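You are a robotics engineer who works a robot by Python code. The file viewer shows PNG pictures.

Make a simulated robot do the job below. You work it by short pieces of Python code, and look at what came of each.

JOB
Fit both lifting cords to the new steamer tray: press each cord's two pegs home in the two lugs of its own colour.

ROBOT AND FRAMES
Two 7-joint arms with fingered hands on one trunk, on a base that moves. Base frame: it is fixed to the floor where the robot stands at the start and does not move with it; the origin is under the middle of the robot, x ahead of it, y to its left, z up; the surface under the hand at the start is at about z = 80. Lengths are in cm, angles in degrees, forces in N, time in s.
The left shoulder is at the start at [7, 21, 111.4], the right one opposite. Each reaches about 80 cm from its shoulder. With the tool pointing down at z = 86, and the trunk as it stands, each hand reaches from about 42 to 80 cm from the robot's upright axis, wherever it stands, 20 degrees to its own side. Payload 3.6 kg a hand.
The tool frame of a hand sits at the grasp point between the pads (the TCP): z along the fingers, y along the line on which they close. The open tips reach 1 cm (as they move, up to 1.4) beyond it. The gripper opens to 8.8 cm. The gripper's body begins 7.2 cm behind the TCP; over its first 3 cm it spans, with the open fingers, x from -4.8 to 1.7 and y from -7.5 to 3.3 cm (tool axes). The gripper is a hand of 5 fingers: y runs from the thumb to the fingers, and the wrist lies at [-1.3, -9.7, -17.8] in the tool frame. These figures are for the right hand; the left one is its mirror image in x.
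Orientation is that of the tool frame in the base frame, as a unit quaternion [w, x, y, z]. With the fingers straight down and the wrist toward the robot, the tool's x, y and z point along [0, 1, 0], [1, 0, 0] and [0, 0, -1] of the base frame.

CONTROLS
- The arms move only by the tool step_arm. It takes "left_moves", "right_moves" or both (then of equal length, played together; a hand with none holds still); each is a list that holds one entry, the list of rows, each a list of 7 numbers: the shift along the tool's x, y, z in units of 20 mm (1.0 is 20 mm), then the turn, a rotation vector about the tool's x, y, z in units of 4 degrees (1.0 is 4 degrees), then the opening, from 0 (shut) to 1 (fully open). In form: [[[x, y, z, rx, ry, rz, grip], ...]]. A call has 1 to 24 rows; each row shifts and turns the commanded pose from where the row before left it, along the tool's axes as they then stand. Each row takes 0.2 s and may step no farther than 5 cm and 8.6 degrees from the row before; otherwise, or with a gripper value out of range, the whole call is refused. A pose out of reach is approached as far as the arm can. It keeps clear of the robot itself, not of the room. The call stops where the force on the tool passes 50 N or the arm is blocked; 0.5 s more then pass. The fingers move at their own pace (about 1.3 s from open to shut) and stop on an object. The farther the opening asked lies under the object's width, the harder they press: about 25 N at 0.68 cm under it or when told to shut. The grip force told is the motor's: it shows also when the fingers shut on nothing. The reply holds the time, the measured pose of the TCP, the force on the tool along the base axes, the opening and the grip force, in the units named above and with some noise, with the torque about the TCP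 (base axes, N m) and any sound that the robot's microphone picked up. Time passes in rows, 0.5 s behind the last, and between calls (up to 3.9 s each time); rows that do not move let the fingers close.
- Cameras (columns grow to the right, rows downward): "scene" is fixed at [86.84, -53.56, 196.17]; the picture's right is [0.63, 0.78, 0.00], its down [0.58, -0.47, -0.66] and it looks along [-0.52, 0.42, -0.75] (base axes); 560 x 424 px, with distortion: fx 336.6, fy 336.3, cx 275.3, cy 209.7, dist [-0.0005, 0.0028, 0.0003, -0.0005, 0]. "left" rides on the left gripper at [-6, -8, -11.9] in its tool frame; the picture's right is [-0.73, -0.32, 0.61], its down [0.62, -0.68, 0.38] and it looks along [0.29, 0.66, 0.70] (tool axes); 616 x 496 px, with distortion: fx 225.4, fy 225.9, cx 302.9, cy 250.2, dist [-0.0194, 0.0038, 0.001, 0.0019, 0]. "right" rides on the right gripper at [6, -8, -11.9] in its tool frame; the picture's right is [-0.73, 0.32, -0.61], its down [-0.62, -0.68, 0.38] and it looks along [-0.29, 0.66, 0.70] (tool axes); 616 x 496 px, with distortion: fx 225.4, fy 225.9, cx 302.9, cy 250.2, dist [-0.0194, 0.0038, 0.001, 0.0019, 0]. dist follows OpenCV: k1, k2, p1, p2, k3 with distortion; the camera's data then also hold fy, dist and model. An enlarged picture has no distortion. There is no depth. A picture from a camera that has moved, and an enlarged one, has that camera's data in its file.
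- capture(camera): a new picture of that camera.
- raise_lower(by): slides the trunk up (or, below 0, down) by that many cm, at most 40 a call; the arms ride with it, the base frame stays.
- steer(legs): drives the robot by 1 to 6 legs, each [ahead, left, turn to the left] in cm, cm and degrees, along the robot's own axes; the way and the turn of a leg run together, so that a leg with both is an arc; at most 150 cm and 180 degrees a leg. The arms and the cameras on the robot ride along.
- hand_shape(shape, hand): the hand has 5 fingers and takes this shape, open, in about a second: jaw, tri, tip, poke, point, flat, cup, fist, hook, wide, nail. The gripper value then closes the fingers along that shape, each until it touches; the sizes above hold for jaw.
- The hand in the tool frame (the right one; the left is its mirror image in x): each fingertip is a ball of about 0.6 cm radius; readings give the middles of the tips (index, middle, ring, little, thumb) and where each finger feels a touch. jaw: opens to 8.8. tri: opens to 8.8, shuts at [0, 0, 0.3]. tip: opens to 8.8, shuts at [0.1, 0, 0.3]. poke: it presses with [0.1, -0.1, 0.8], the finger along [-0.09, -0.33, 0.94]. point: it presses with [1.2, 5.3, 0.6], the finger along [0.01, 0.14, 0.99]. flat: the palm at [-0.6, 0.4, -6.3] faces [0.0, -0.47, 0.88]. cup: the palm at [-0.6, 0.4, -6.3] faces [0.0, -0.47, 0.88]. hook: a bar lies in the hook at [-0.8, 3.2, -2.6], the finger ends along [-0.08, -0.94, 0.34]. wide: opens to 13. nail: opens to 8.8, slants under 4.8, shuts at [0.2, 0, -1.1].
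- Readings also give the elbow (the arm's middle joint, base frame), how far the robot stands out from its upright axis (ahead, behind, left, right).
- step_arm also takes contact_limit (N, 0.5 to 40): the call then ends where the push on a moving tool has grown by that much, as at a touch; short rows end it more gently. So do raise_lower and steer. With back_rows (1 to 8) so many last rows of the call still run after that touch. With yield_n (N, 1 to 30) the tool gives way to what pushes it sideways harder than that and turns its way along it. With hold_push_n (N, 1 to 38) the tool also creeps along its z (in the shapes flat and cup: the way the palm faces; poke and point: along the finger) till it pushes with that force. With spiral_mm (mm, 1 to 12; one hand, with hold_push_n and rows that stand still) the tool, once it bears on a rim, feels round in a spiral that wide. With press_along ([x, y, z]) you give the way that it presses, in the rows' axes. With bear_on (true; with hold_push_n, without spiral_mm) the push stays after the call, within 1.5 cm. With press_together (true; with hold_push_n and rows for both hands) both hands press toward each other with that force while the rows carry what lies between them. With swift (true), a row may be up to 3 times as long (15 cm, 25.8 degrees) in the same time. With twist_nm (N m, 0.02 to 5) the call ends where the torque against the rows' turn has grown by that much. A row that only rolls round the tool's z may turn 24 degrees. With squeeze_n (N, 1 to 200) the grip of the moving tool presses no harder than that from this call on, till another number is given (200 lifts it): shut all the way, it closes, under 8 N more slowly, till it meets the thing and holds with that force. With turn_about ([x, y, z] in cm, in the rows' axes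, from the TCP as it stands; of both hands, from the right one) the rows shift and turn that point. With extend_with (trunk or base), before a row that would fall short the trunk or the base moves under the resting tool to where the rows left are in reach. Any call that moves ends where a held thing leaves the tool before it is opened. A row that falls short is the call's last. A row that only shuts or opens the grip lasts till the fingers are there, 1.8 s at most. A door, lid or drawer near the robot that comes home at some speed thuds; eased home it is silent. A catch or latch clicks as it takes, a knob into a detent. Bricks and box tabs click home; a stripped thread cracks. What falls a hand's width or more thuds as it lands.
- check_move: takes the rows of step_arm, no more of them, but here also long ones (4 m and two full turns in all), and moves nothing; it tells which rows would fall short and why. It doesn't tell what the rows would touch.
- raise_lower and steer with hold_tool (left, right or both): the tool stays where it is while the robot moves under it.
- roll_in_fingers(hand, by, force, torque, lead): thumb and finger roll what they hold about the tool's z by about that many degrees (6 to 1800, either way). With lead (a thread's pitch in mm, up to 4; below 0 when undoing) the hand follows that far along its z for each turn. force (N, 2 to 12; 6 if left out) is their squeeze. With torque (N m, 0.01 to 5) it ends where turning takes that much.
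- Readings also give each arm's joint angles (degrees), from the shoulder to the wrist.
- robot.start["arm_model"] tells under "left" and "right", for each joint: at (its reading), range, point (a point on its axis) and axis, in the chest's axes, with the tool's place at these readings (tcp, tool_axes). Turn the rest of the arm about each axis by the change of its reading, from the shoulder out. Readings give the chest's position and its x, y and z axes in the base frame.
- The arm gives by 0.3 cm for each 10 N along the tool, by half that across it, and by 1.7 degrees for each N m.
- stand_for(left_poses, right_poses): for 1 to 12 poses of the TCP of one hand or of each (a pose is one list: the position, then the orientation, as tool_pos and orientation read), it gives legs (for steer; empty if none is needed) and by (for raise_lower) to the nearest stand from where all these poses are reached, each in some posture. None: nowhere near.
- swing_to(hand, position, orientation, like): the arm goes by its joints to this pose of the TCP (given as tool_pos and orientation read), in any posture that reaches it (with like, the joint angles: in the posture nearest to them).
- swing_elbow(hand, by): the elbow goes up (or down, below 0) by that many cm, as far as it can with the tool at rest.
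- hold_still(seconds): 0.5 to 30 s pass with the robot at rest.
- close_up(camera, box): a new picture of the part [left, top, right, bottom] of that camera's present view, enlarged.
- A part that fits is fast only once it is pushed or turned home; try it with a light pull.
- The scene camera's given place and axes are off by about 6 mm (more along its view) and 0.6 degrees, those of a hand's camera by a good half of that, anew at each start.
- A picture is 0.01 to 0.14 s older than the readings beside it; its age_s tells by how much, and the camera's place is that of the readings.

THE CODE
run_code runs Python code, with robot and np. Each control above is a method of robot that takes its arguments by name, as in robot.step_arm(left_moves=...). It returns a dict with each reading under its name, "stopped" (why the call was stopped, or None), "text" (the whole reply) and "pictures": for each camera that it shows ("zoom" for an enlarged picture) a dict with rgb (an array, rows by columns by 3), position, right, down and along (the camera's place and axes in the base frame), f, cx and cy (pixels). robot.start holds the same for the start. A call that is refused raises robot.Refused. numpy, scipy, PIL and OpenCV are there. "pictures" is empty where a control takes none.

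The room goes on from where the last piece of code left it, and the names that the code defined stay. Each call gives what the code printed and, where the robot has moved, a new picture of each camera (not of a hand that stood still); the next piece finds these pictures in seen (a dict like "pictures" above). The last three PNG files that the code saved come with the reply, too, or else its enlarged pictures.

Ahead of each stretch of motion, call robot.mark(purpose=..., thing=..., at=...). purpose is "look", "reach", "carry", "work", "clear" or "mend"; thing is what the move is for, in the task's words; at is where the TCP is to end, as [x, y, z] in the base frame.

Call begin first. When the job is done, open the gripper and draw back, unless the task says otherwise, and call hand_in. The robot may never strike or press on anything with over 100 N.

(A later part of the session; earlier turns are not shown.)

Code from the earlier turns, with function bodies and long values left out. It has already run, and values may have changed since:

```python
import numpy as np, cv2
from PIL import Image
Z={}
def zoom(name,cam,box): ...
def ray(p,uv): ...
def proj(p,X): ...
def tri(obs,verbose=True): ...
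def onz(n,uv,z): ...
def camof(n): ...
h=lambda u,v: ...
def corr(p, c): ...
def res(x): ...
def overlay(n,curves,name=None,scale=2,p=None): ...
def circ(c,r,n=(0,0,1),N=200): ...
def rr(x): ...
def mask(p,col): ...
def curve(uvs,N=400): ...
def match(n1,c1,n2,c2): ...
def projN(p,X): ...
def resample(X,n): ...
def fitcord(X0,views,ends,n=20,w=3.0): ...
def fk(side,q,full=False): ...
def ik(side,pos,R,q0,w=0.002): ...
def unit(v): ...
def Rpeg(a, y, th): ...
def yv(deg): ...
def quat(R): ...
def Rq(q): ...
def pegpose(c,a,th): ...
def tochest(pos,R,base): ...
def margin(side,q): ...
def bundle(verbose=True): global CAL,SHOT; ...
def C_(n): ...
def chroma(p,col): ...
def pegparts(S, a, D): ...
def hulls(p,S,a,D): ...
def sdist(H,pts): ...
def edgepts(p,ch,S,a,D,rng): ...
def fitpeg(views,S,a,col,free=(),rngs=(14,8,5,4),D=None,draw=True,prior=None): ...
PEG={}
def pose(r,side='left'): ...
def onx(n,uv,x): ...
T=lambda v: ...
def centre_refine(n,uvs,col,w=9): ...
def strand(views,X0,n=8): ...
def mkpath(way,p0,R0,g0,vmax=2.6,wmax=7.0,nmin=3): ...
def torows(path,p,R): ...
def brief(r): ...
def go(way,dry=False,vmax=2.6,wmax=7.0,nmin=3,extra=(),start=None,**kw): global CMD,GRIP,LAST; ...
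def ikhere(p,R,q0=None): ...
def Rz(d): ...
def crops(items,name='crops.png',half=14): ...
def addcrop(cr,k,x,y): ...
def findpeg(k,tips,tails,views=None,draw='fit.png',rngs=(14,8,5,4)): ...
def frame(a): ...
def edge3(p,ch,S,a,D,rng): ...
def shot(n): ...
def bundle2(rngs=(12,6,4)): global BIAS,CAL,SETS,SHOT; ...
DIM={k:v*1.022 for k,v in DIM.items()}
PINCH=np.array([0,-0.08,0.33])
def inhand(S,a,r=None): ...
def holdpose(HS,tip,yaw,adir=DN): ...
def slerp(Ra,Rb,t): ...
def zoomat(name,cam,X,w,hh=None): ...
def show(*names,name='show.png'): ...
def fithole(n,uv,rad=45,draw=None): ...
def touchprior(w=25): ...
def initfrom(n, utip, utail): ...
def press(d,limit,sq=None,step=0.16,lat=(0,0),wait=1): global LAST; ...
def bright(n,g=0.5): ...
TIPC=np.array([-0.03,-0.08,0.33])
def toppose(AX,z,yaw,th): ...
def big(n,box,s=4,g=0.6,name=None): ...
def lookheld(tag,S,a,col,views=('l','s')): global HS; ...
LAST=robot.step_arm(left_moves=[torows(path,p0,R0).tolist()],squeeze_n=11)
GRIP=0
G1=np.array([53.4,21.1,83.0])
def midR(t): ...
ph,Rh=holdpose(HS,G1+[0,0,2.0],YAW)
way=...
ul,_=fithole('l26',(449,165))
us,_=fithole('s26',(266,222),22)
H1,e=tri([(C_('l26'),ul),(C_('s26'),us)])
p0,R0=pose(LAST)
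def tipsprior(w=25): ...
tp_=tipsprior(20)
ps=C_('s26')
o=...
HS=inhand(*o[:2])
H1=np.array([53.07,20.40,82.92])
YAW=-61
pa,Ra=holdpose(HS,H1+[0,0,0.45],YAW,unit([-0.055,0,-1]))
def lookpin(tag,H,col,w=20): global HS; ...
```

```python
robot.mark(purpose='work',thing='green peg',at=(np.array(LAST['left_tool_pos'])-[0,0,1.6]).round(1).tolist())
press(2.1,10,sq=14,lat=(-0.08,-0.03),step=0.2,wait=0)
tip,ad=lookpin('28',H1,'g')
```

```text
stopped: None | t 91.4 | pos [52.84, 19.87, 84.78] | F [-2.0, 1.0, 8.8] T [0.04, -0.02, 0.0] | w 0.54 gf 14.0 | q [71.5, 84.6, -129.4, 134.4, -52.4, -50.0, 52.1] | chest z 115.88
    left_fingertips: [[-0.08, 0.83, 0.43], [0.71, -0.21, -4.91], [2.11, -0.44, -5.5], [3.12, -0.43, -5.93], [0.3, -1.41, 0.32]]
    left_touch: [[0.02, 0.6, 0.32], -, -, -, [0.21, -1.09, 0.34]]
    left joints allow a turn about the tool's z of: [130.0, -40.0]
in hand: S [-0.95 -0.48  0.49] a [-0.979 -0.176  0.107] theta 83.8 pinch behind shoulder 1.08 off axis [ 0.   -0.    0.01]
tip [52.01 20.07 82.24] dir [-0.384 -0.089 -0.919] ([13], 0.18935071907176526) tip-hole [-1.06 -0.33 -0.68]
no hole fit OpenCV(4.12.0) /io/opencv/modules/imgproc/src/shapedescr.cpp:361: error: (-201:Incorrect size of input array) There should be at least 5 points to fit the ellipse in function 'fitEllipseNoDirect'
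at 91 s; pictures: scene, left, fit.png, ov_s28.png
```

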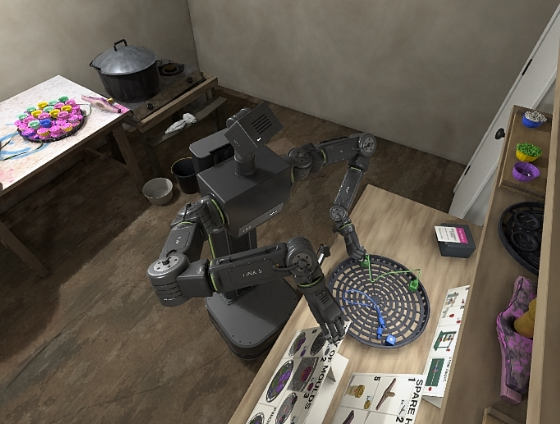

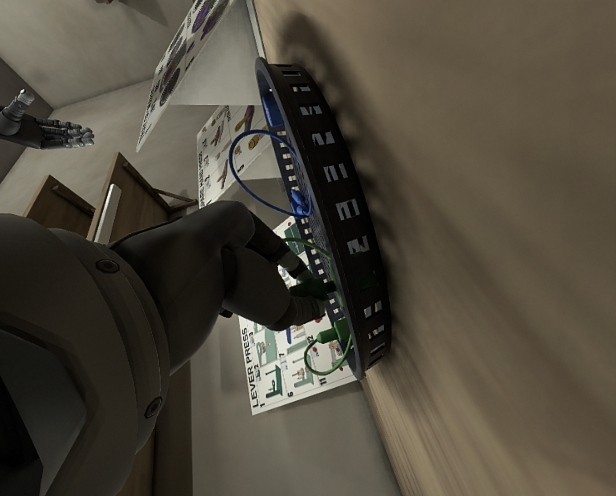

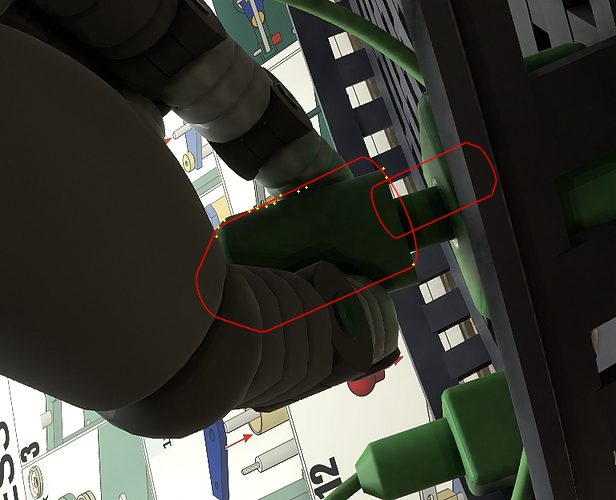

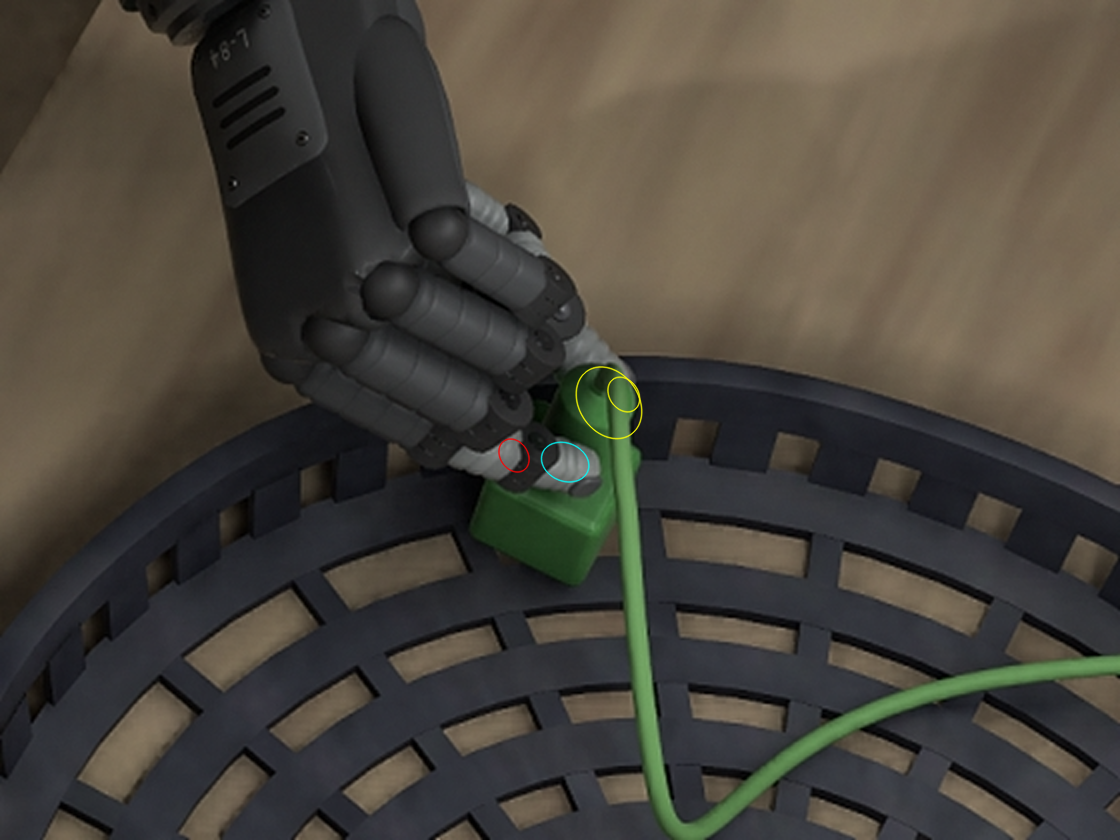

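```python
def totop(AX,yaw,th0,ztop,th=17,load=0.35):
    global LAST,GRIP
    p0,R0=pose(LAST)
    pt,Rt=toppose(AX,ztop+0.9,yaw,th)
    robot.mark(purpose='work',thing=THING,at=pt.round(1).tolist())
    c0=p0-[0,0,load]      # commanded pose under load
    zc=p0[2]+R0[2]@TIPC
    first=[(p0+[0,0,0.1],R0,0.0),(p0+[0,0,0.1],R0,0.24)]
    rest=mkpath([(*toppose(AX,zc+1.7,yaw,th0-0.3*(th0-th)),0.24),(pt,Rt,0.2)],first[-1][0],R0,0.24,1.2,6.5)
    rows=torows(first+rest,c0,R0)
    rows=np.vstack([rows[:1],[[0,0,0,0,0,0,0.24]],rows[2:],[[0,0,0,0,0,0,0.03]]])
    LAST=robot.step_arm(left_moves=[rows.tolist()]);GRIP=0.03;brief(LAST)
    p0,R0=pose(LAST);T_=[p0+R0@np.array(t) for t in LAST['left_fingertips'][::4]];print('tips',np.round(T_,2),'mid-axis',(np.mean(T_,0)-AX).round(2))
def pic(tag,AX):
    zoomat('l'+tag,'left',AX+[0,0,2.5],62);zoomat('s'+tag,'scene',AX+[0,0,2],30,24)
    Image.fromarray(np.hstack([bright('l'+tag,0.7),np.pad(Z['s'+tag]['rgb'],((0,80),(0,0),(0,0)))])).save('show.png')
THING='green peg'
totop(H1,YAW,62,86.6)
pic('29',H1)
cv=[(circ(H1+[0,0,3.7],0.4),(255,255,0)),(circ(H1+[0,0,3.1],0.83),(255,255,0)),(circ(H1+[0,0,0.7],0.83),(255,255,0))]
overlay('l29',cv)
```

```text
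stopped: None | t 96.0 | pos [53.19, 20.37, 87.91] | F [0.1, -0.3, -0.1] T [-0.01, 0.0, -0.01] | w 0.48 gf 11.5 | q [81.7, 92.0, -104.5, 128.5, 77.0, -32.0, -29.0] | chest z 115.9
    left_fingertips: [[-0.35, 0.61, 0.21], [0.67, -0.28, -4.27], [2.13, -0.62, -4.97], [3.0, -0.78, -5.41], [-0.15, -0.8, 0.18]]
    left joints allow a turn about the tool's z of: [160.0, -10.0]
tips [[53.24 19.7  87.61]
 [52.72 21.03 87.7 ]] mid-axis [-0.09 -0.03  4.73]
at 97 s; pictures: scene, left, show.png, ov_l29.png
```

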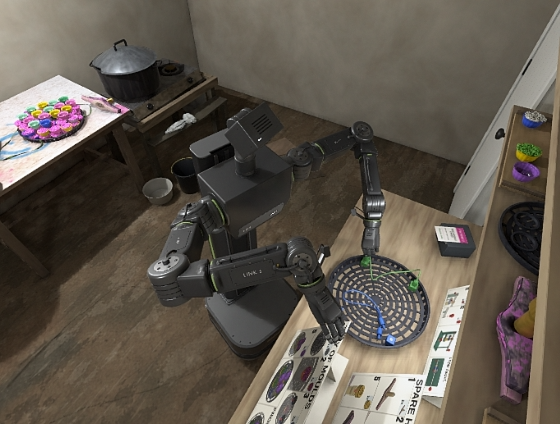

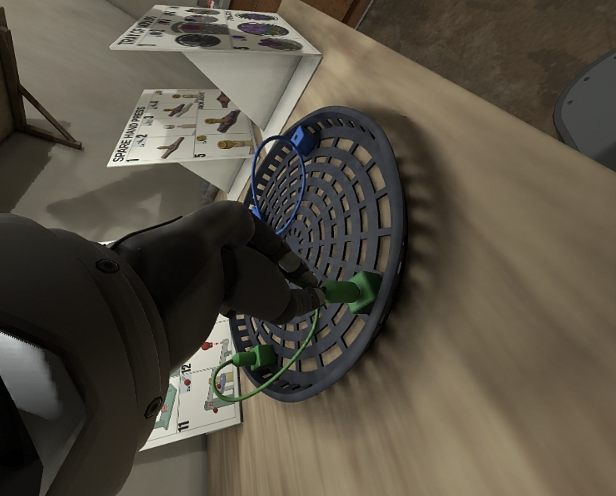

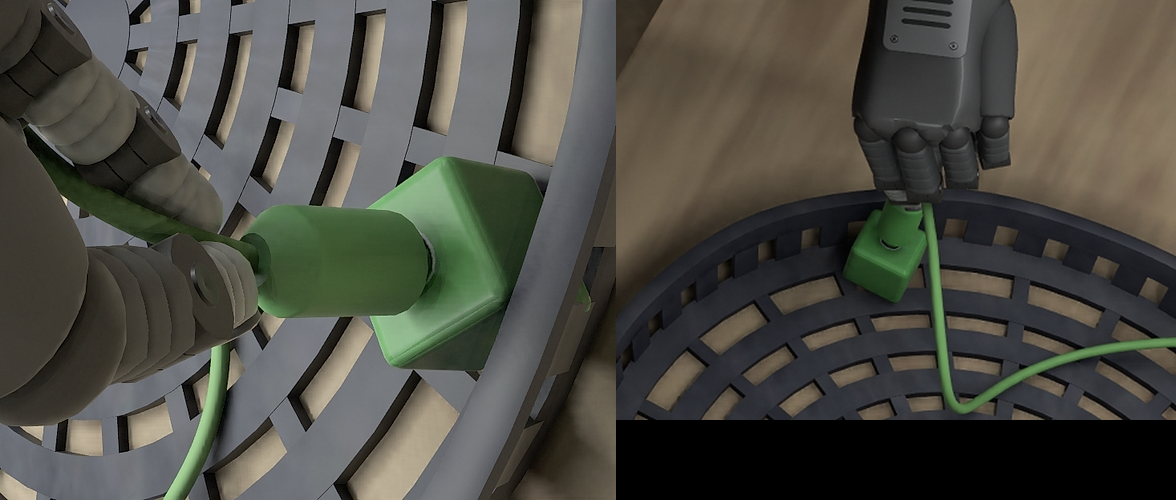

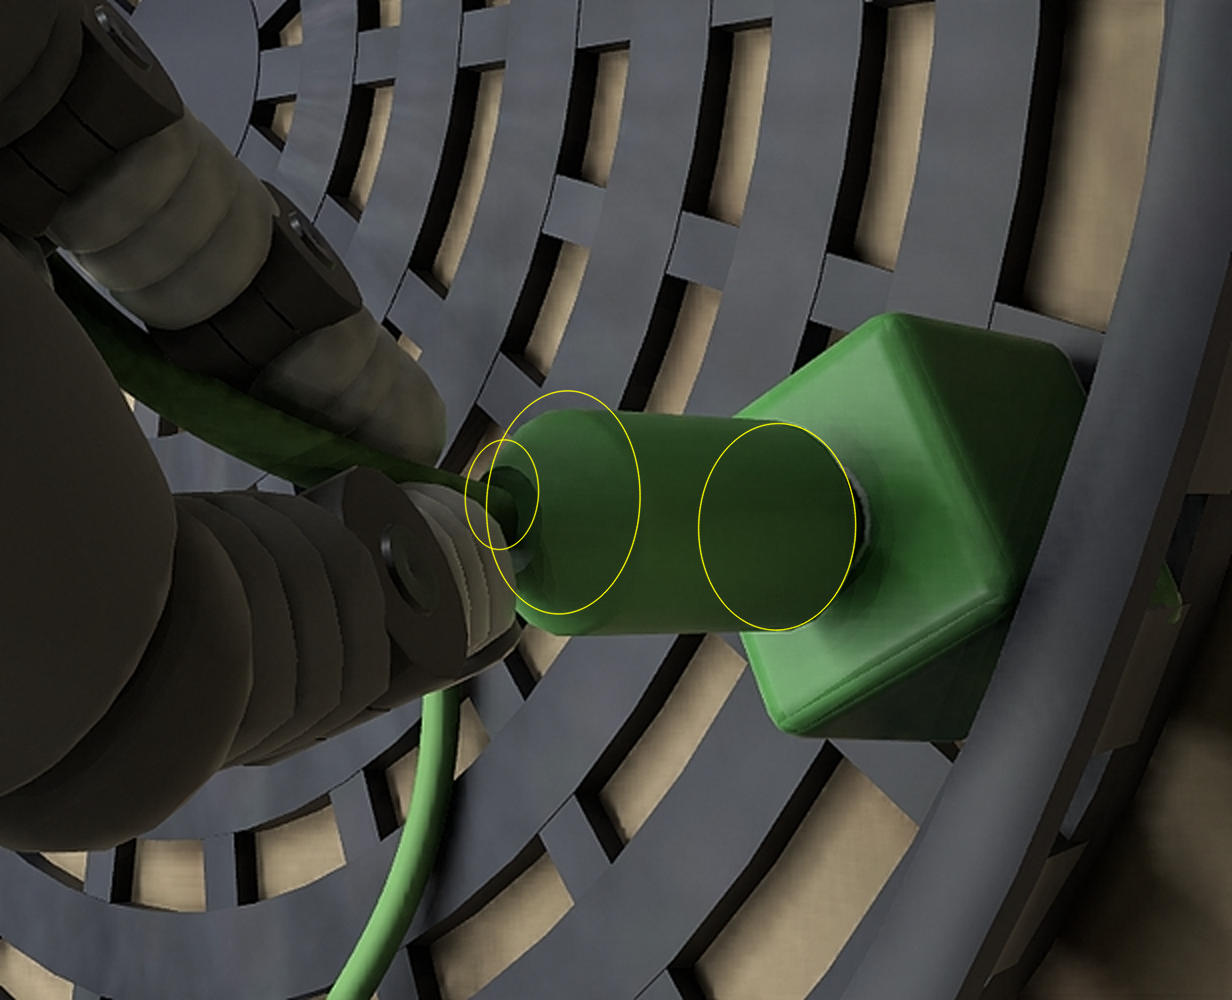

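```python
GRIP=0.0
press(3.6,30,sq=16,lat=(0.06,0.08),step=0.18,wait=0)
pic('30',H1)
```

```text
stopped: stopped in row 16 (left hand): the force on the tool changed by as much as was asked; the commanded pose now lies on the row's line, as far along as the tool got | t 100.2 | pos [53.4, 20.21, 86.93] | F [-1.3, -1.4, 9.4] T [0.04, 0.03, -0.04] | w 0.19 gf 13.1 | q [79.9, 90.7, -104.7, 127.5, 75.0, -30.2, -27.9] | chest z 115.9
    left_fingertips: [[-0.17, 0.5, 0.32], [0.65, -0.21, -4.74], [2.1, -0.41, -5.46], [3.12, -0.45, -5.76], [-0.15, -0.8, 0.18]]
    left joints allow a turn about the tool's z of: [160.0, 0.0]
    heard: snap
    stopped in row 16 (left hand): the force on the tool changed by as much as was asked; the commanded pose now lies on the row's line, as far along as the tool got
at 101 s; pictures: scene, left, show.png
```

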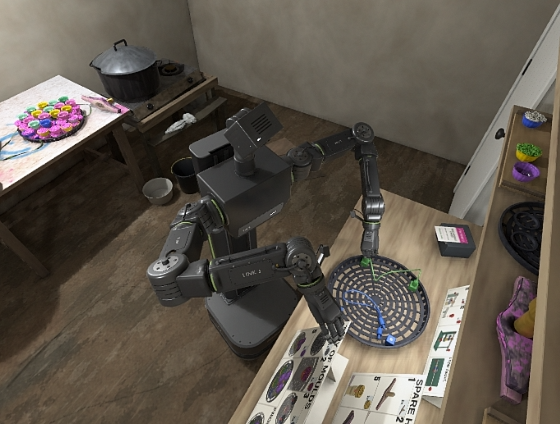

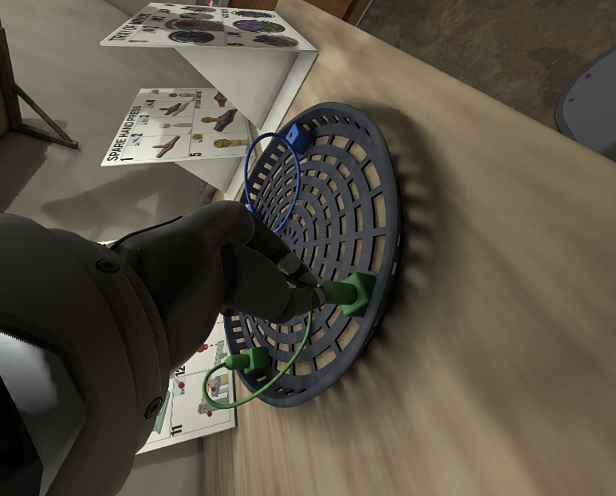

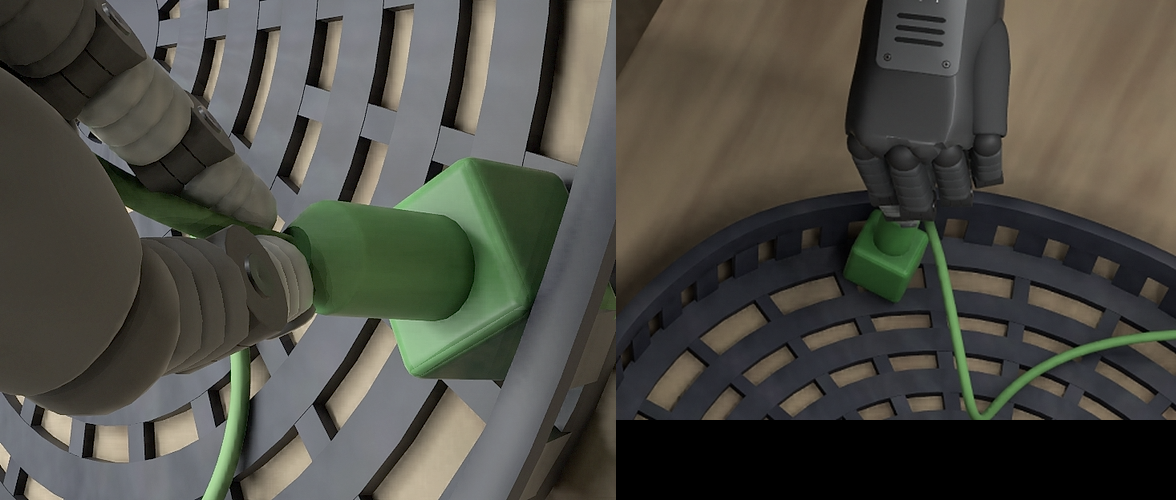

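```python
p0,R0=pose(LAST);hdir=yv(YAW+90)
end=p0+[0,0,7.5]-1.0*hdir
robot.mark(purpose='clear',thing='green peg',at=end.round(1).tolist())
path=[(p0+[0,0,0.6],R0,0.12),(p0+[0,0,1.2],R0,0.36),(p0+[0,0,2.2]-0.2*hdir,R0,0.36),(p0+[0,0,3.8]-0.5*hdir,R0,0.36),(p0+[0,0,5.6]-0.8*hdir,R0,0.36),(p0+[0,0,7]-1*hdir,R0,0.36),(end,R0,0.36)]
LAST=robot.step_arm(left_moves=[torows(path,p0-[0,0,0.4],R0).tolist()],squeeze_n=11);GRIP=0.36;brief(LAST)
zoom('s31t','scene',[325,235,445,360]);zoomat('l31','left',H1+[0,0,3],62);zoomat('s31','scene',[74.5,5,82],30,24);zoomat('r31','right',[74.5,5,82],60);zoomat('l31b','left',[72,5,82],60)
show('l31','s31t');show('l31b','s31','r31',name='show2.png')
```

```text
stopped: None | t 102.4 | pos [52.35, 20.12, 94.44] | F [0.7, -0.7, -0.4] T [-0.01, 0.0, -0.01] | w 3.27 gf 0.2 | q [85.4, 96.6, -94.6, 133.9, 86.1, -42.8, -30.3] | chest z 115.78
    left_fingertips: [[0.05, 2.28, 0.34], [0.76, -0.35, -3.98], [2.13, -0.51, -4.68], [3.08, -0.7, -5.15], [-0.04, -2.27, 0.21]]
    left joints allow a turn about the tool's z of: [120.0, -30.0]
s31t (420, 560, 3) 1130.1 -88.7 -85.0
at 102 s; pictures: scene, left, s31t.png, show.png, show2.png
```

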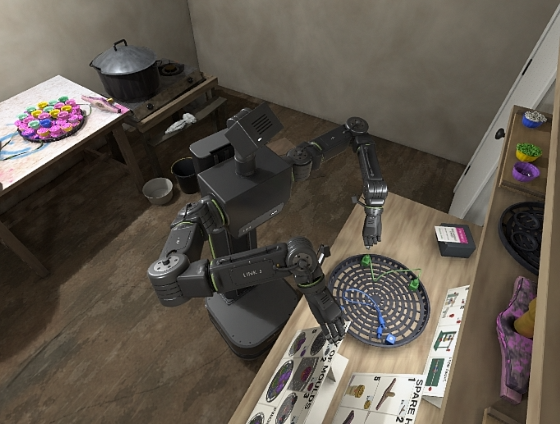

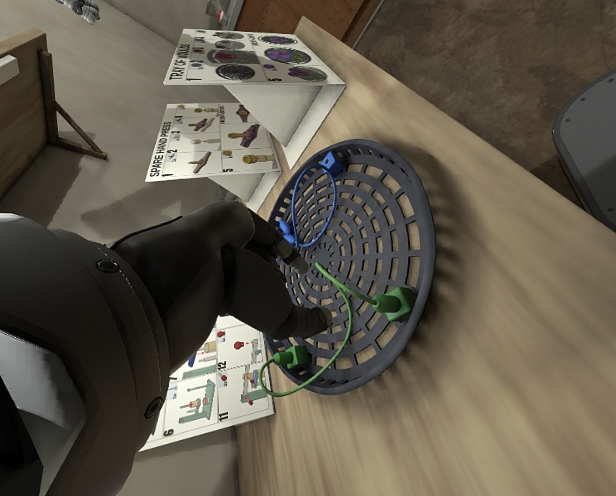

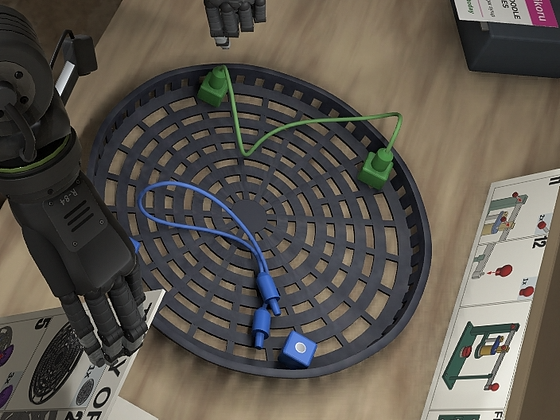

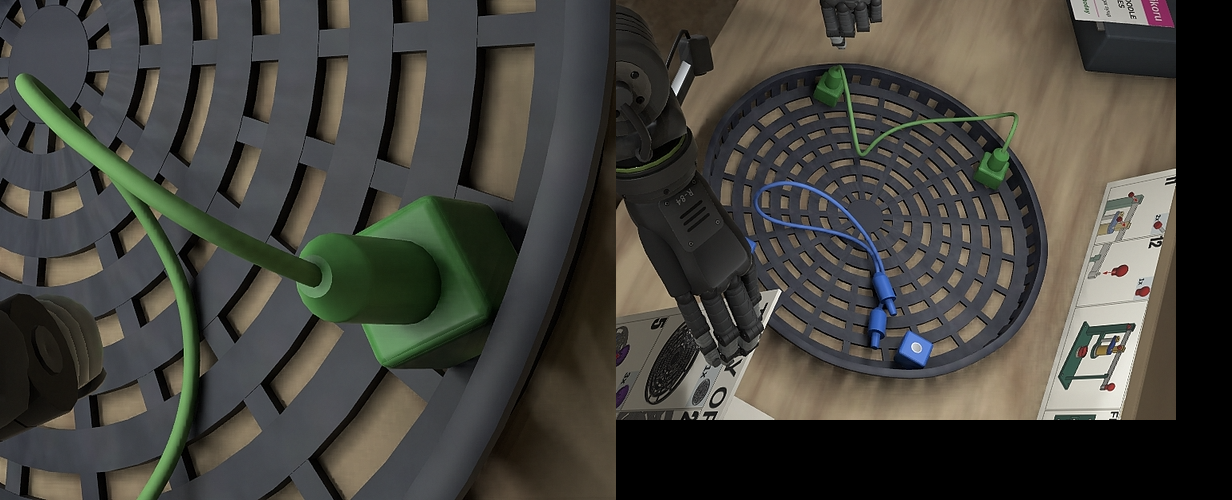

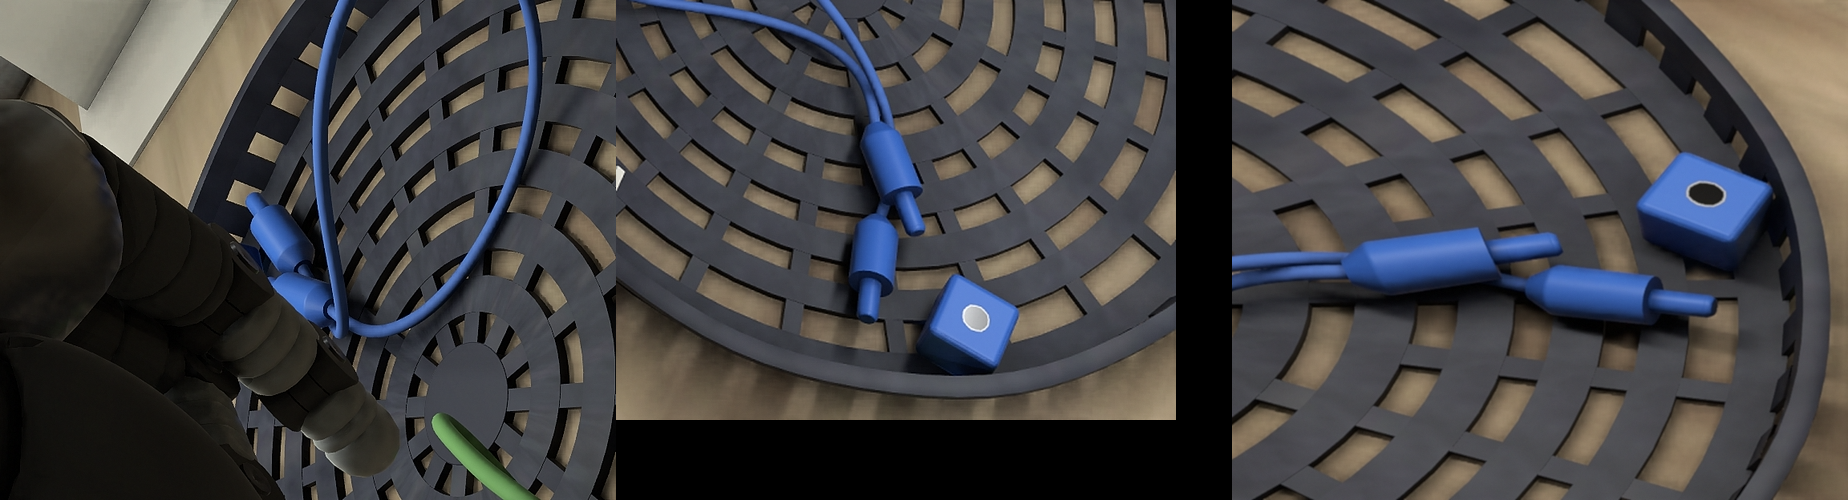

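```python
for k in('bA','bB'):
    o=fitpeg(['s31','r31','l31b'] if k=='bB' else ['s31','r31'],*PEG[k],'b',rngs=(14,8,5),draw=False,prior=lambda S,a,z=PEG[k][0][2]:np.r_[(S[2]-z)*30]);print(k,o[0].round(2),o[1].round(2),o[3:]);PEG[k]=o[:2]
print([onz(C_('s31'),uv,82.9).round(2) for uv in((344,275),(403,307),(374,364),(312,331),(359,318))])
S,a=PEG['bA'];THING='blue peg'
c,Rg=pegpose(S-1.45*a,a,53);pg=c-Rg@PINCH;ah=unit([a[0],a[1],0]);print(pg,ikhere(pg,Rg,np.array([66,53,-97,96,15,-49,139.])))
p0,R0=pose(LAST)
def yawof(R): return np.degrees(np.arctan2(R[1,1],R[0,1]))
def mid(Ra,Rb,ty,tp=None):
    ya,yb=yawof(Ra),yawof(Rb);return Rz(ya+(yb-ya)*ty)@slerp(Rz(-ya)@Ra,Rz(-yb)@Rb,ty if tp is None else tp)
way=[(np.array([61,15,96]),mid(R0,Rg,0.35),0.34),(np.array([70.5,8.5,94]),mid(R0,Rg,0.78),0.34),(pg+[0,0,4.5]+0.8*ah,Rg,0.34)]
def preview(way,**kw):
    path=go(way,dry=True,**kw);q=np.array(LAST['left_joint angles'])
    for p,R,g in path[::3]+path[-1:]:
        q,e,m=ikhere(p,R,q);print(p.round(1),q,e,'cam',(p+R@[-6,-8,-11.9]).round(1))
preview(way,wmax=7.5)
```

```text
bA [74.1  5.6 82. ] [ 0.88 -0.48  0.01] ([76, 85], 0.8851831570327651)
bB [75.62  2.01 81.68] [ 0.53 -0.83  0.15] ([79, 84, 68], 1.1471788386332218)
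[array([77.68,  4.37, 82.9 ]), array([79.9 ,  5.15, 82.9 ]), array([80.57,  2.52, 82.9 ]), array([78.28,  1.67, 82.9 ]), array([79.1 ,  3.48, 82.9 ])]
[72.69160966  6.4650469  82.2538684 ] (array([ 65.,  37., -94.,  98.,  15., -78., 152.]), np.float64(0.0), np.float64(3.0))
22 rows
every row is in reach
left fingertips at the last pose, as now bent (base frame): [[74.7, 7.9, 86.4], [70.7, 7.2, 89.4], [69.3, 7.8, 89.1], [68.2, 8.1, 88.9], [72.5, 4.0, 86.5]]
[53.  19.7 94.7] [ 86.  94. -94. 133.  84. -44. -24.] 0.0 cam [ 41.2  21.8 104.5]
[56.7 17.6 95.6] [ 87.  84. -92. 129.  75. -50.   7.] 0.0 cam [ 45.8  17.  106.7]
[60.2 15.5 96. ] [ 87.  75. -91. 124.  69. -55.  33.] 0.0 cam [ 50.7  13.  108. ]
[63.7 13.2 95.9] [ 85.  69. -89. 120.  61. -57.  57.] 0.0 cam [ 55.2   9.8 108.4]
[67.2 10.9 95.2] [ 81.  62. -87. 116.  51. -61.  83.] 0.0 cam [ 59.7   6.8 108.2]
[70.1  8.8 94.2] [ 77.  54. -85. 113.  41. -69. 107.] 0.0 cam [ 63.5   4.2 107.5]
[72.3  7.1 90.9] [ 71.  45. -85. 108.  28. -78. 129.] 0.0 cam [ 66.2   1.8 104.2]
[73.4  6.1 86.8] [ 74.  38. -98. 101.  22. -80. 152.] 0.0 cam [67.4  0.2 99.9]
[73.4  6.1 86.8] [ 74.  38. -98. 101.  22. -80. 152.] 0.0 cam [67.4  0.2 99.9]
at 102 s; pictures: scene
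```

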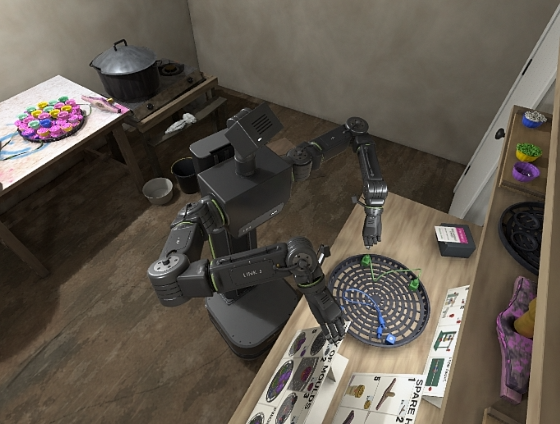

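```python
robot.mark(purpose='reach',thing='blue peg',at=pg.round(1).tolist())
r=go(way,wmax=7.5)
zoomat('l32','left',S,75);zoomat('s32','scene',S,30,24);zoomat('r32','right',S,55)
o=fitpeg(['l32','s32'],S-[0,0,0.2],a,'b',rngs=(18,10,6,4));print(o[0],o[1],o[3:]);show('l32','s32','r32')
```

```text
stopped: None | t 107.4 | pos [73.5, 6.16, 86.65] | F [0.4, 0.0, -0.2] T [0.0, -0.03, 0.03] | w 3.13 gf 0.2 | q [70.5, 38.6, -93.6, 102.3, 19.9, -81.5, 150.5] | chest z 115.85
    left_fingertips: [[-0.04, 2.04, 0.36], [0.76, -0.35, -3.98], [2.13, -0.51, -4.68], [3.08, -0.7, -5.15], [-0.02, -2.25, 0.12]]
    left joints allow a turn about the tool's z of: [100.0, -30.0]
err [ 0.11  0.08 -0.1 ] [-0.2 -0.1  0.3]
[74.07704858  5.76889419 81.71143949] [ 0.8593264  -0.5112784   0.01235034] ([10, 61], 0.47003468262096204)
at 107 s; pictures: scene, left, fit.png, show.png
```

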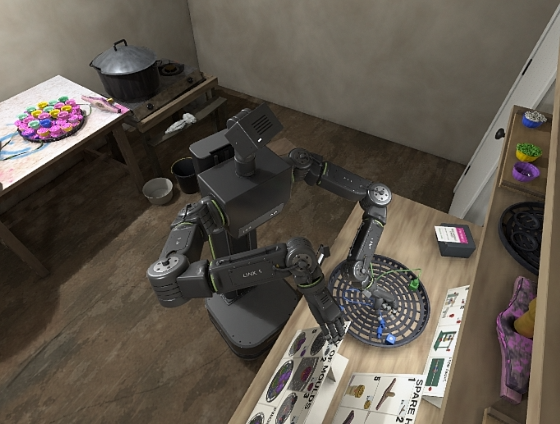

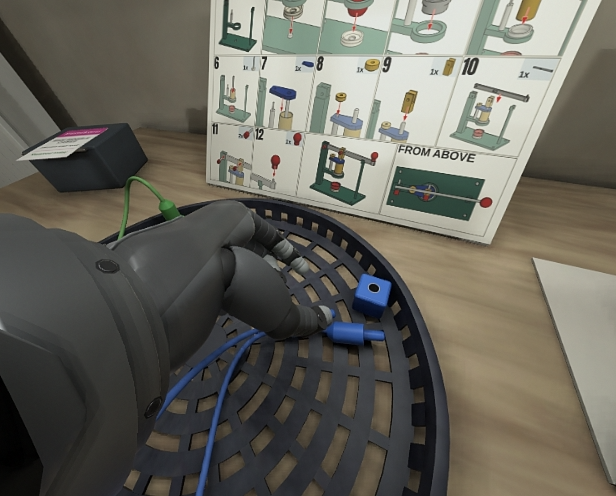

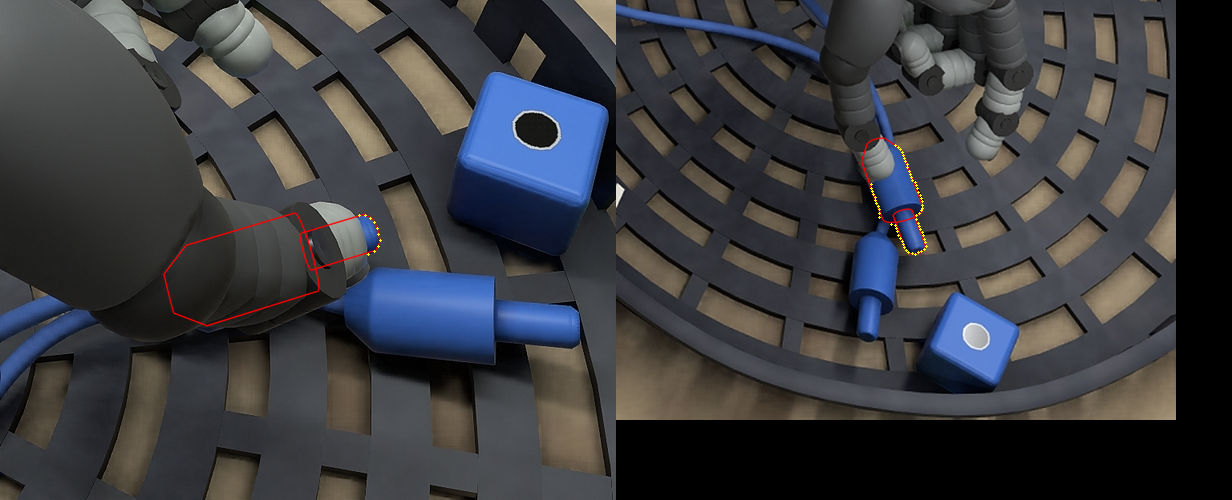

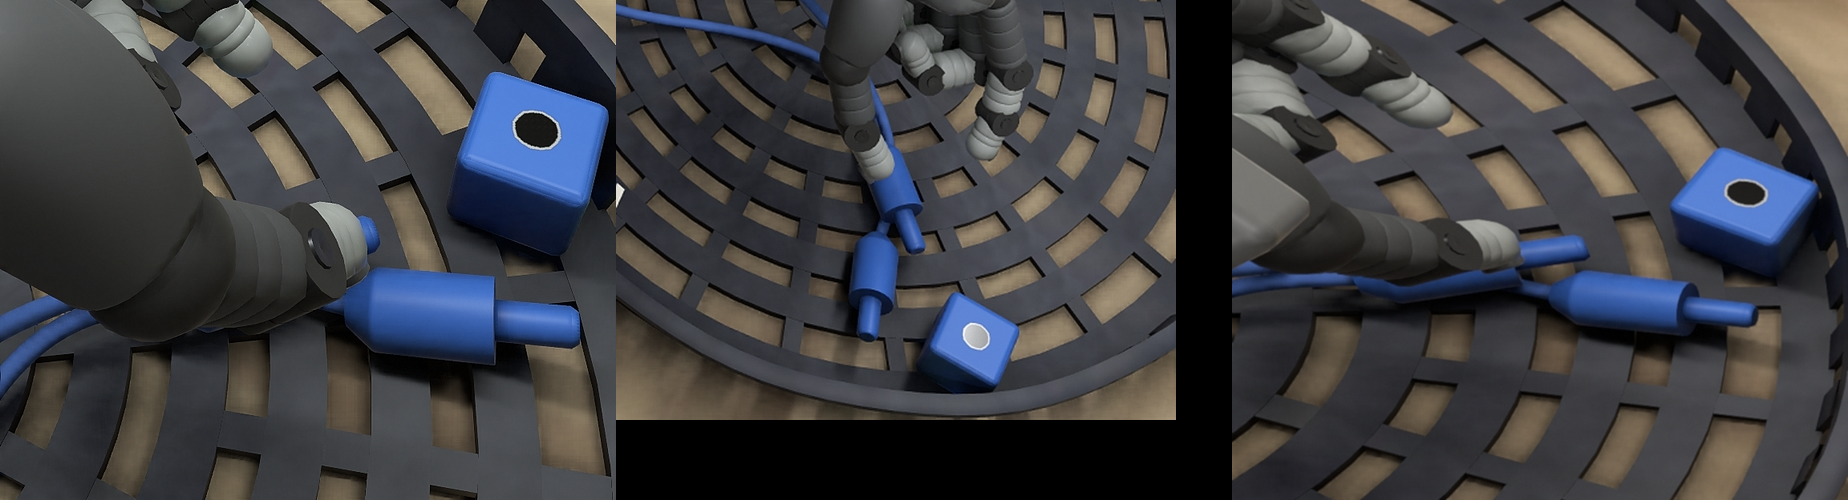

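```python
S,a=o[:2]
c,Rg=pegpose(S-1.4*a,a,53);pg=c+[0,0,-0.08]-Rg@PINCH
r=go([(pg+[0,0,1.5],Rg,0.34),(pg,Rg,0.34)],vmax=1.1)
zoomat('l33','left',S,65);zoomat('s33','scene',S,30,24)
o=fitpeg(['l33','s33'],S,a,'b',rngs=(20,12,6,4));print(o[0],o[1],o[3:]);inhand(*o[:2])
```

```text
stopped: None | t 109.2 | pos [72.72, 6.61, 81.89] | F [0.5, 0.2, 0.3] T [0.01, 0.0, 0.01] | w 3.13 gf 0.2 | q [65.7, 38.4, -96.2, 99.0, 14.0, -75.8, 152.6] | chest z 115.97
    left_fingertips: [[-0.04, 2.04, 0.36], [0.76, -0.35, -3.98], [2.13, -0.51, -4.68], [3.08, -0.7, -5.15], [-0.02, -2.25, 0.12]]
    left joints allow a turn about the tool's z of: [110.0, -30.0]
err [-0.02 -0.05  0.01] [ 0.5  0.2 -0.2]
[74.11622505  5.76343879 81.59202398] [ 0.84051599 -0.51341058  0.17303884] ([65, 49], 1.0058332859452364)
in hand: S [-1.12 -0.01  1.23] a [-0.888 -0.006  0.459] theta 62.7 pinch behind shoulder 1.42 off axis [-0.17 -0.11 -0.33]
at 109 s; pictures: scene, left, fit.png
```

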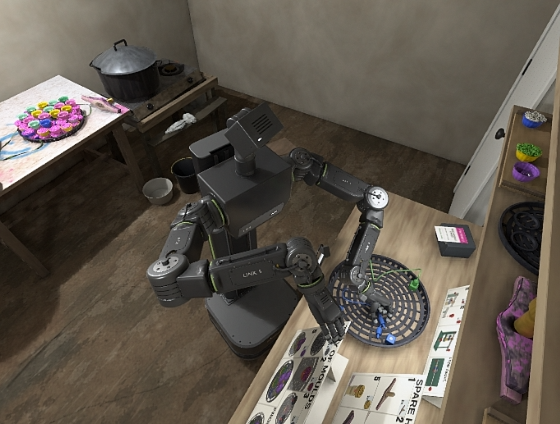

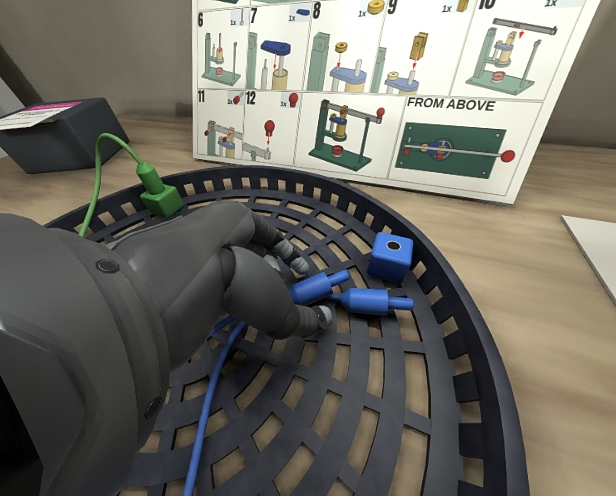

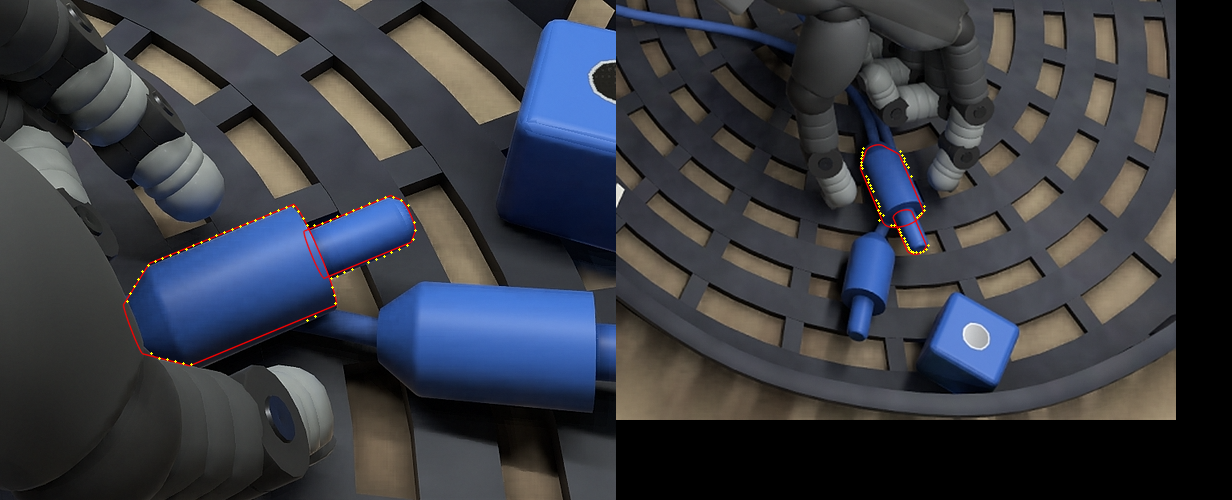

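```python
S,a=o[:2];S=S+[0,0,0.06]
c,Rg=pegpose(S-1.4*a,a,56.5);pg=c-Rg@PINCH
r=go([(pg,Rg,0.3)],vmax=0.8,wmax=3,extra=(0.0,0.0),squeeze_n=12)
def lookheld(tag,S,a,col):
    global HS
    zoomat('l'+tag,'left',S,62);zoomat('s'+tag,'scene',S,30,24)
    o=fitpeg(['l'+tag,'s'+tag],S,a,col,rngs=(20,12,8,5,4));print('two views',o[0].round(2),o[1].round(3),o[3:]);inhand(*o[:2])
    tp_=tipsprior(20)
    o=fitpeg(['l'+tag],*o[:2],col,rngs=(10,5,4),prior=lambda S,a:np.tile(tp_(S,a),2),draw='fit2.png');HS=inhand(*o[:2]);return o[:2]
_=lookheld('34',S,a,'b')
```

```text
stopped: None | t 111.9 | pos [72.82, 6.55, 81.69] | F [0.4, -0.1, -0.2] T [-0.01, 0.01, 0.0] | w 0.67 gf 5.3 | q [62.9, 40.2, -95.7, 99.8, 6.8, -72.0, 158.4] | chest z 115.97
    left_mean force: [-0.09, 0.27, 0.18]
    left_fingertips: [[-0.09, 0.89, 0.43], [0.69, -0.19, -4.59], [2.06, -0.54, -5.2], [2.96, -0.61, -5.76], [-0.03, -1.44, 0.29]]
    left_touch: [[-0.13, 0.61, 0.32], -, -, -, [-0.05, -1.08, 0.2]]
    left joints allow a turn about the tool's z of: [130.0, -40.0]
err [ 0.03 -0.12  0.04] [-0.4  0.2 -0. ]
two views [74.15  5.58 81.9 ] [ 0.832 -0.522  0.187] ([56, 55], 0.9946375621904361)
in hand: S [-1.33 -0.14  0.98] a [-0.84  -0.013  0.542] theta 57.2 pinch behind shoulder 1.4 off axis [ 0.09 -0.15  0.14]
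in hand: S [-1.38 -0.25  0.82] a [-0.839 -0.003  0.545] theta 57.0 pinch behind shoulder 1.36 off axis [ 0.18 -0.03  0.28]
at 112 s; pictures: scene, left, fit.png, fit2.png
```

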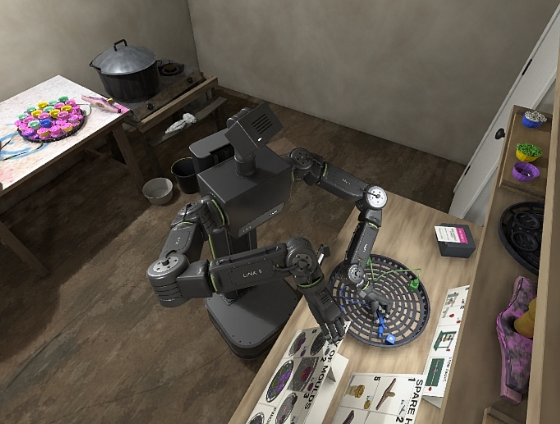

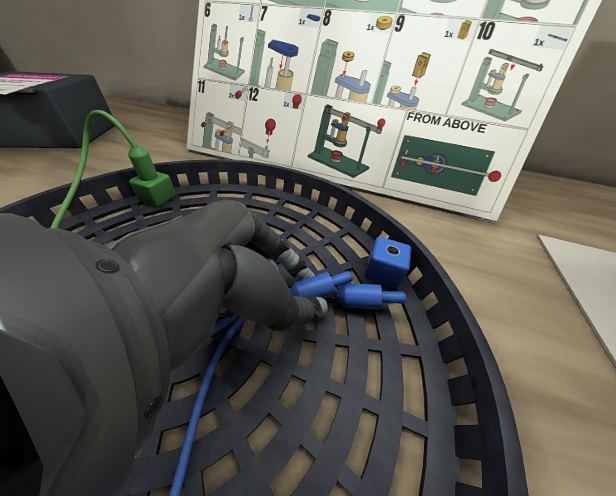

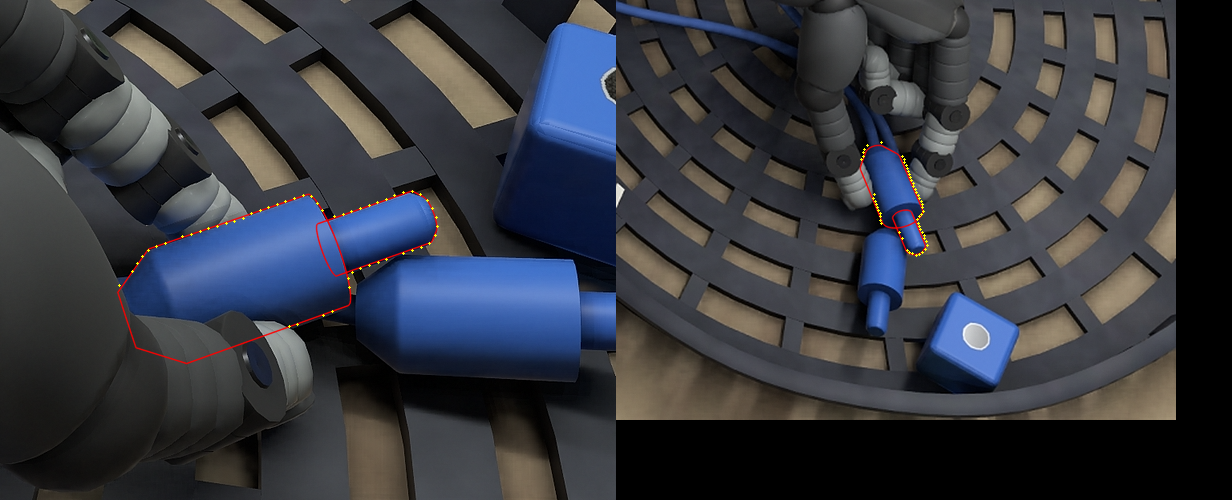

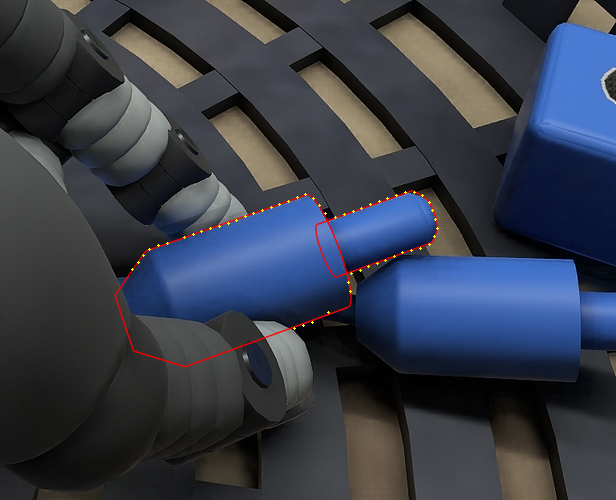

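```python
HS=(HS[0]+np.array([0.12,0.0,0.2]),HS[1])
B1=np.array([60.69,-2.75,82.92])
zoomat('r34','right',B1,40);zoomat('s34b','scene',B1,30,24);show('r34','s34b')
try:
    u,_=fithole('r34',proj(C_('r34'),B1),70);print(onz(C_('r34'),u,82.92))
except Exception as ex: print(ex)
for yaw in(-30,-45,-60,-75):
    ph,Rh=holdpose(HS,B1,yaw);q=ikhere(ph,Rh,np.array([70,60,-110,120,0,-40,30.]));pt,Rt=toppose(B1,86.5,yaw,17)
    print(yaw,q,'cam',(ph+Rh@[-6,-8,-11.9]).round(1),'| top',ikhere(pt,Rt,q[0]))
YAW=-58
ph,Rh=holdpose(HS,B1+[0,0,2.0],YAW);p0,R0=pose(LAST)
way=[(p0+[0.2,0,3.0],R0,0),(np.array([71.5,5.5,89.5]),mid(R0,Rh,0.2,0.25),0),(np.array([66.5,2.5,92]),mid(R0,Rh,0.58,0.6),0),(np.array([62,-1.5,90.8]),mid(R0,Rh,0.92,0.92),0),(ph,Rh,0)]
preview(way,wmax=7.7)
```

```text
r34 hole [ 18.3 256.2] [ 54.9 101.9] 59
[60.42596141 -2.3874229  82.92      ]
-30 (array([  7.,  -2., -42., 111., -50., -80., -16.]), np.float64(0.0), np.float64(1.0)) cam [ 47.3 -10.5  87.5] | top (array([  2., -22., -13., 121., -20., -80., -35.]), np.float64(1.74), np.float64(1.0))
-45 (array([ 16.,  17., -53., 119., -31., -80., -11.]), np.float64(0.01), np.float64(1.0)) cam [45.7 -6.7 87.5] | top (array([ 37.,  33., -53., 120.,  26., -80.,  13.]), np.float64(0.0), np.float64(1.0))
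-60 (array([  66.,   35., -106.,  124.,  -10.,  -79.,   29.]), np.float64(0.0), np.float64(2.0)) cam [45.2 -2.7 87.5] | top (array([ 73.,  45., -94., 119.,  42., -52.,  22.]), np.float64(0.0), np.float64(25.0))
-75 (array([  68.,   43., -108.,  126.,  -13.,  -59.,   25.]), np.float64(0.0), np.float64(18.0)) cam [45.7  1.3 87.5] | top (array([  82.,   46., -103.,  116.,   57.,  -39.,    2.]), np.float64(0.0), np.float64(28.0))
27 rows
every row is in reach
left fingertips at the last pose, as now bent (base frame): [[62.8, -1.9, 90.4], [59.5, -3.3, 94.5], [59.7, -2.7, 95.9], [59.9, -2.5, 96.9], [61.1, -0.1, 90.6]]
[72.9  6.6 83. ] [ 64.  40. -95. 100.   9. -73. 157.] 0.0 cam [65.5  1.8 95.8]
[72.7  6.3 87.2] [ 71.  43. -95. 105.  19. -73. 144.] 0.0 cam [ 65.8   1.4 100.2]
[71.6  5.6 89.4] [ 80.  42. -96. 104.  38. -72. 116.] 0.0 cam [ 66.2  -0.5 102.6]
[70.2  4.7 90.7] [ 85.  39. -98. 104.  45. -76. 100.] 0.0 cam [ 64.7  -2.8 103.1]
[68.4  3.7 91.6] [  90.   37. -102.  107.   47.  -78.   84.] 0.0 cam [ 61.2  -4.5 102.7]
[66.6  2.5 92. ] [  93.   35. -106.  111.   46.  -78.   71.] 0.0 cam [ 57.3  -5.3 101.7]
[64.9  1.3 91.9] [  95.   33. -111.  116.   40.  -78.   63.] 0.0 cam [53.4 -5.6 99.7]
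[63.3 -0.2 91.4] [  97.   29. -118.  123.   28.  -80.   58.] 0.0 cam [49.4 -4.9 96.5]
[61.4 -2.2 89.9] [ 104.   18. -136.  127.   15.  -80.   66.] 0.0 cam [46.1 -3.7 92.4]
[60.7 -3.  88.1] [ 108.    8. -146.  126.   10.  -80.   76.] 0.31 cam [45.2 -3.3 89.5]
at 112 s; pictures: scene, show.png
```

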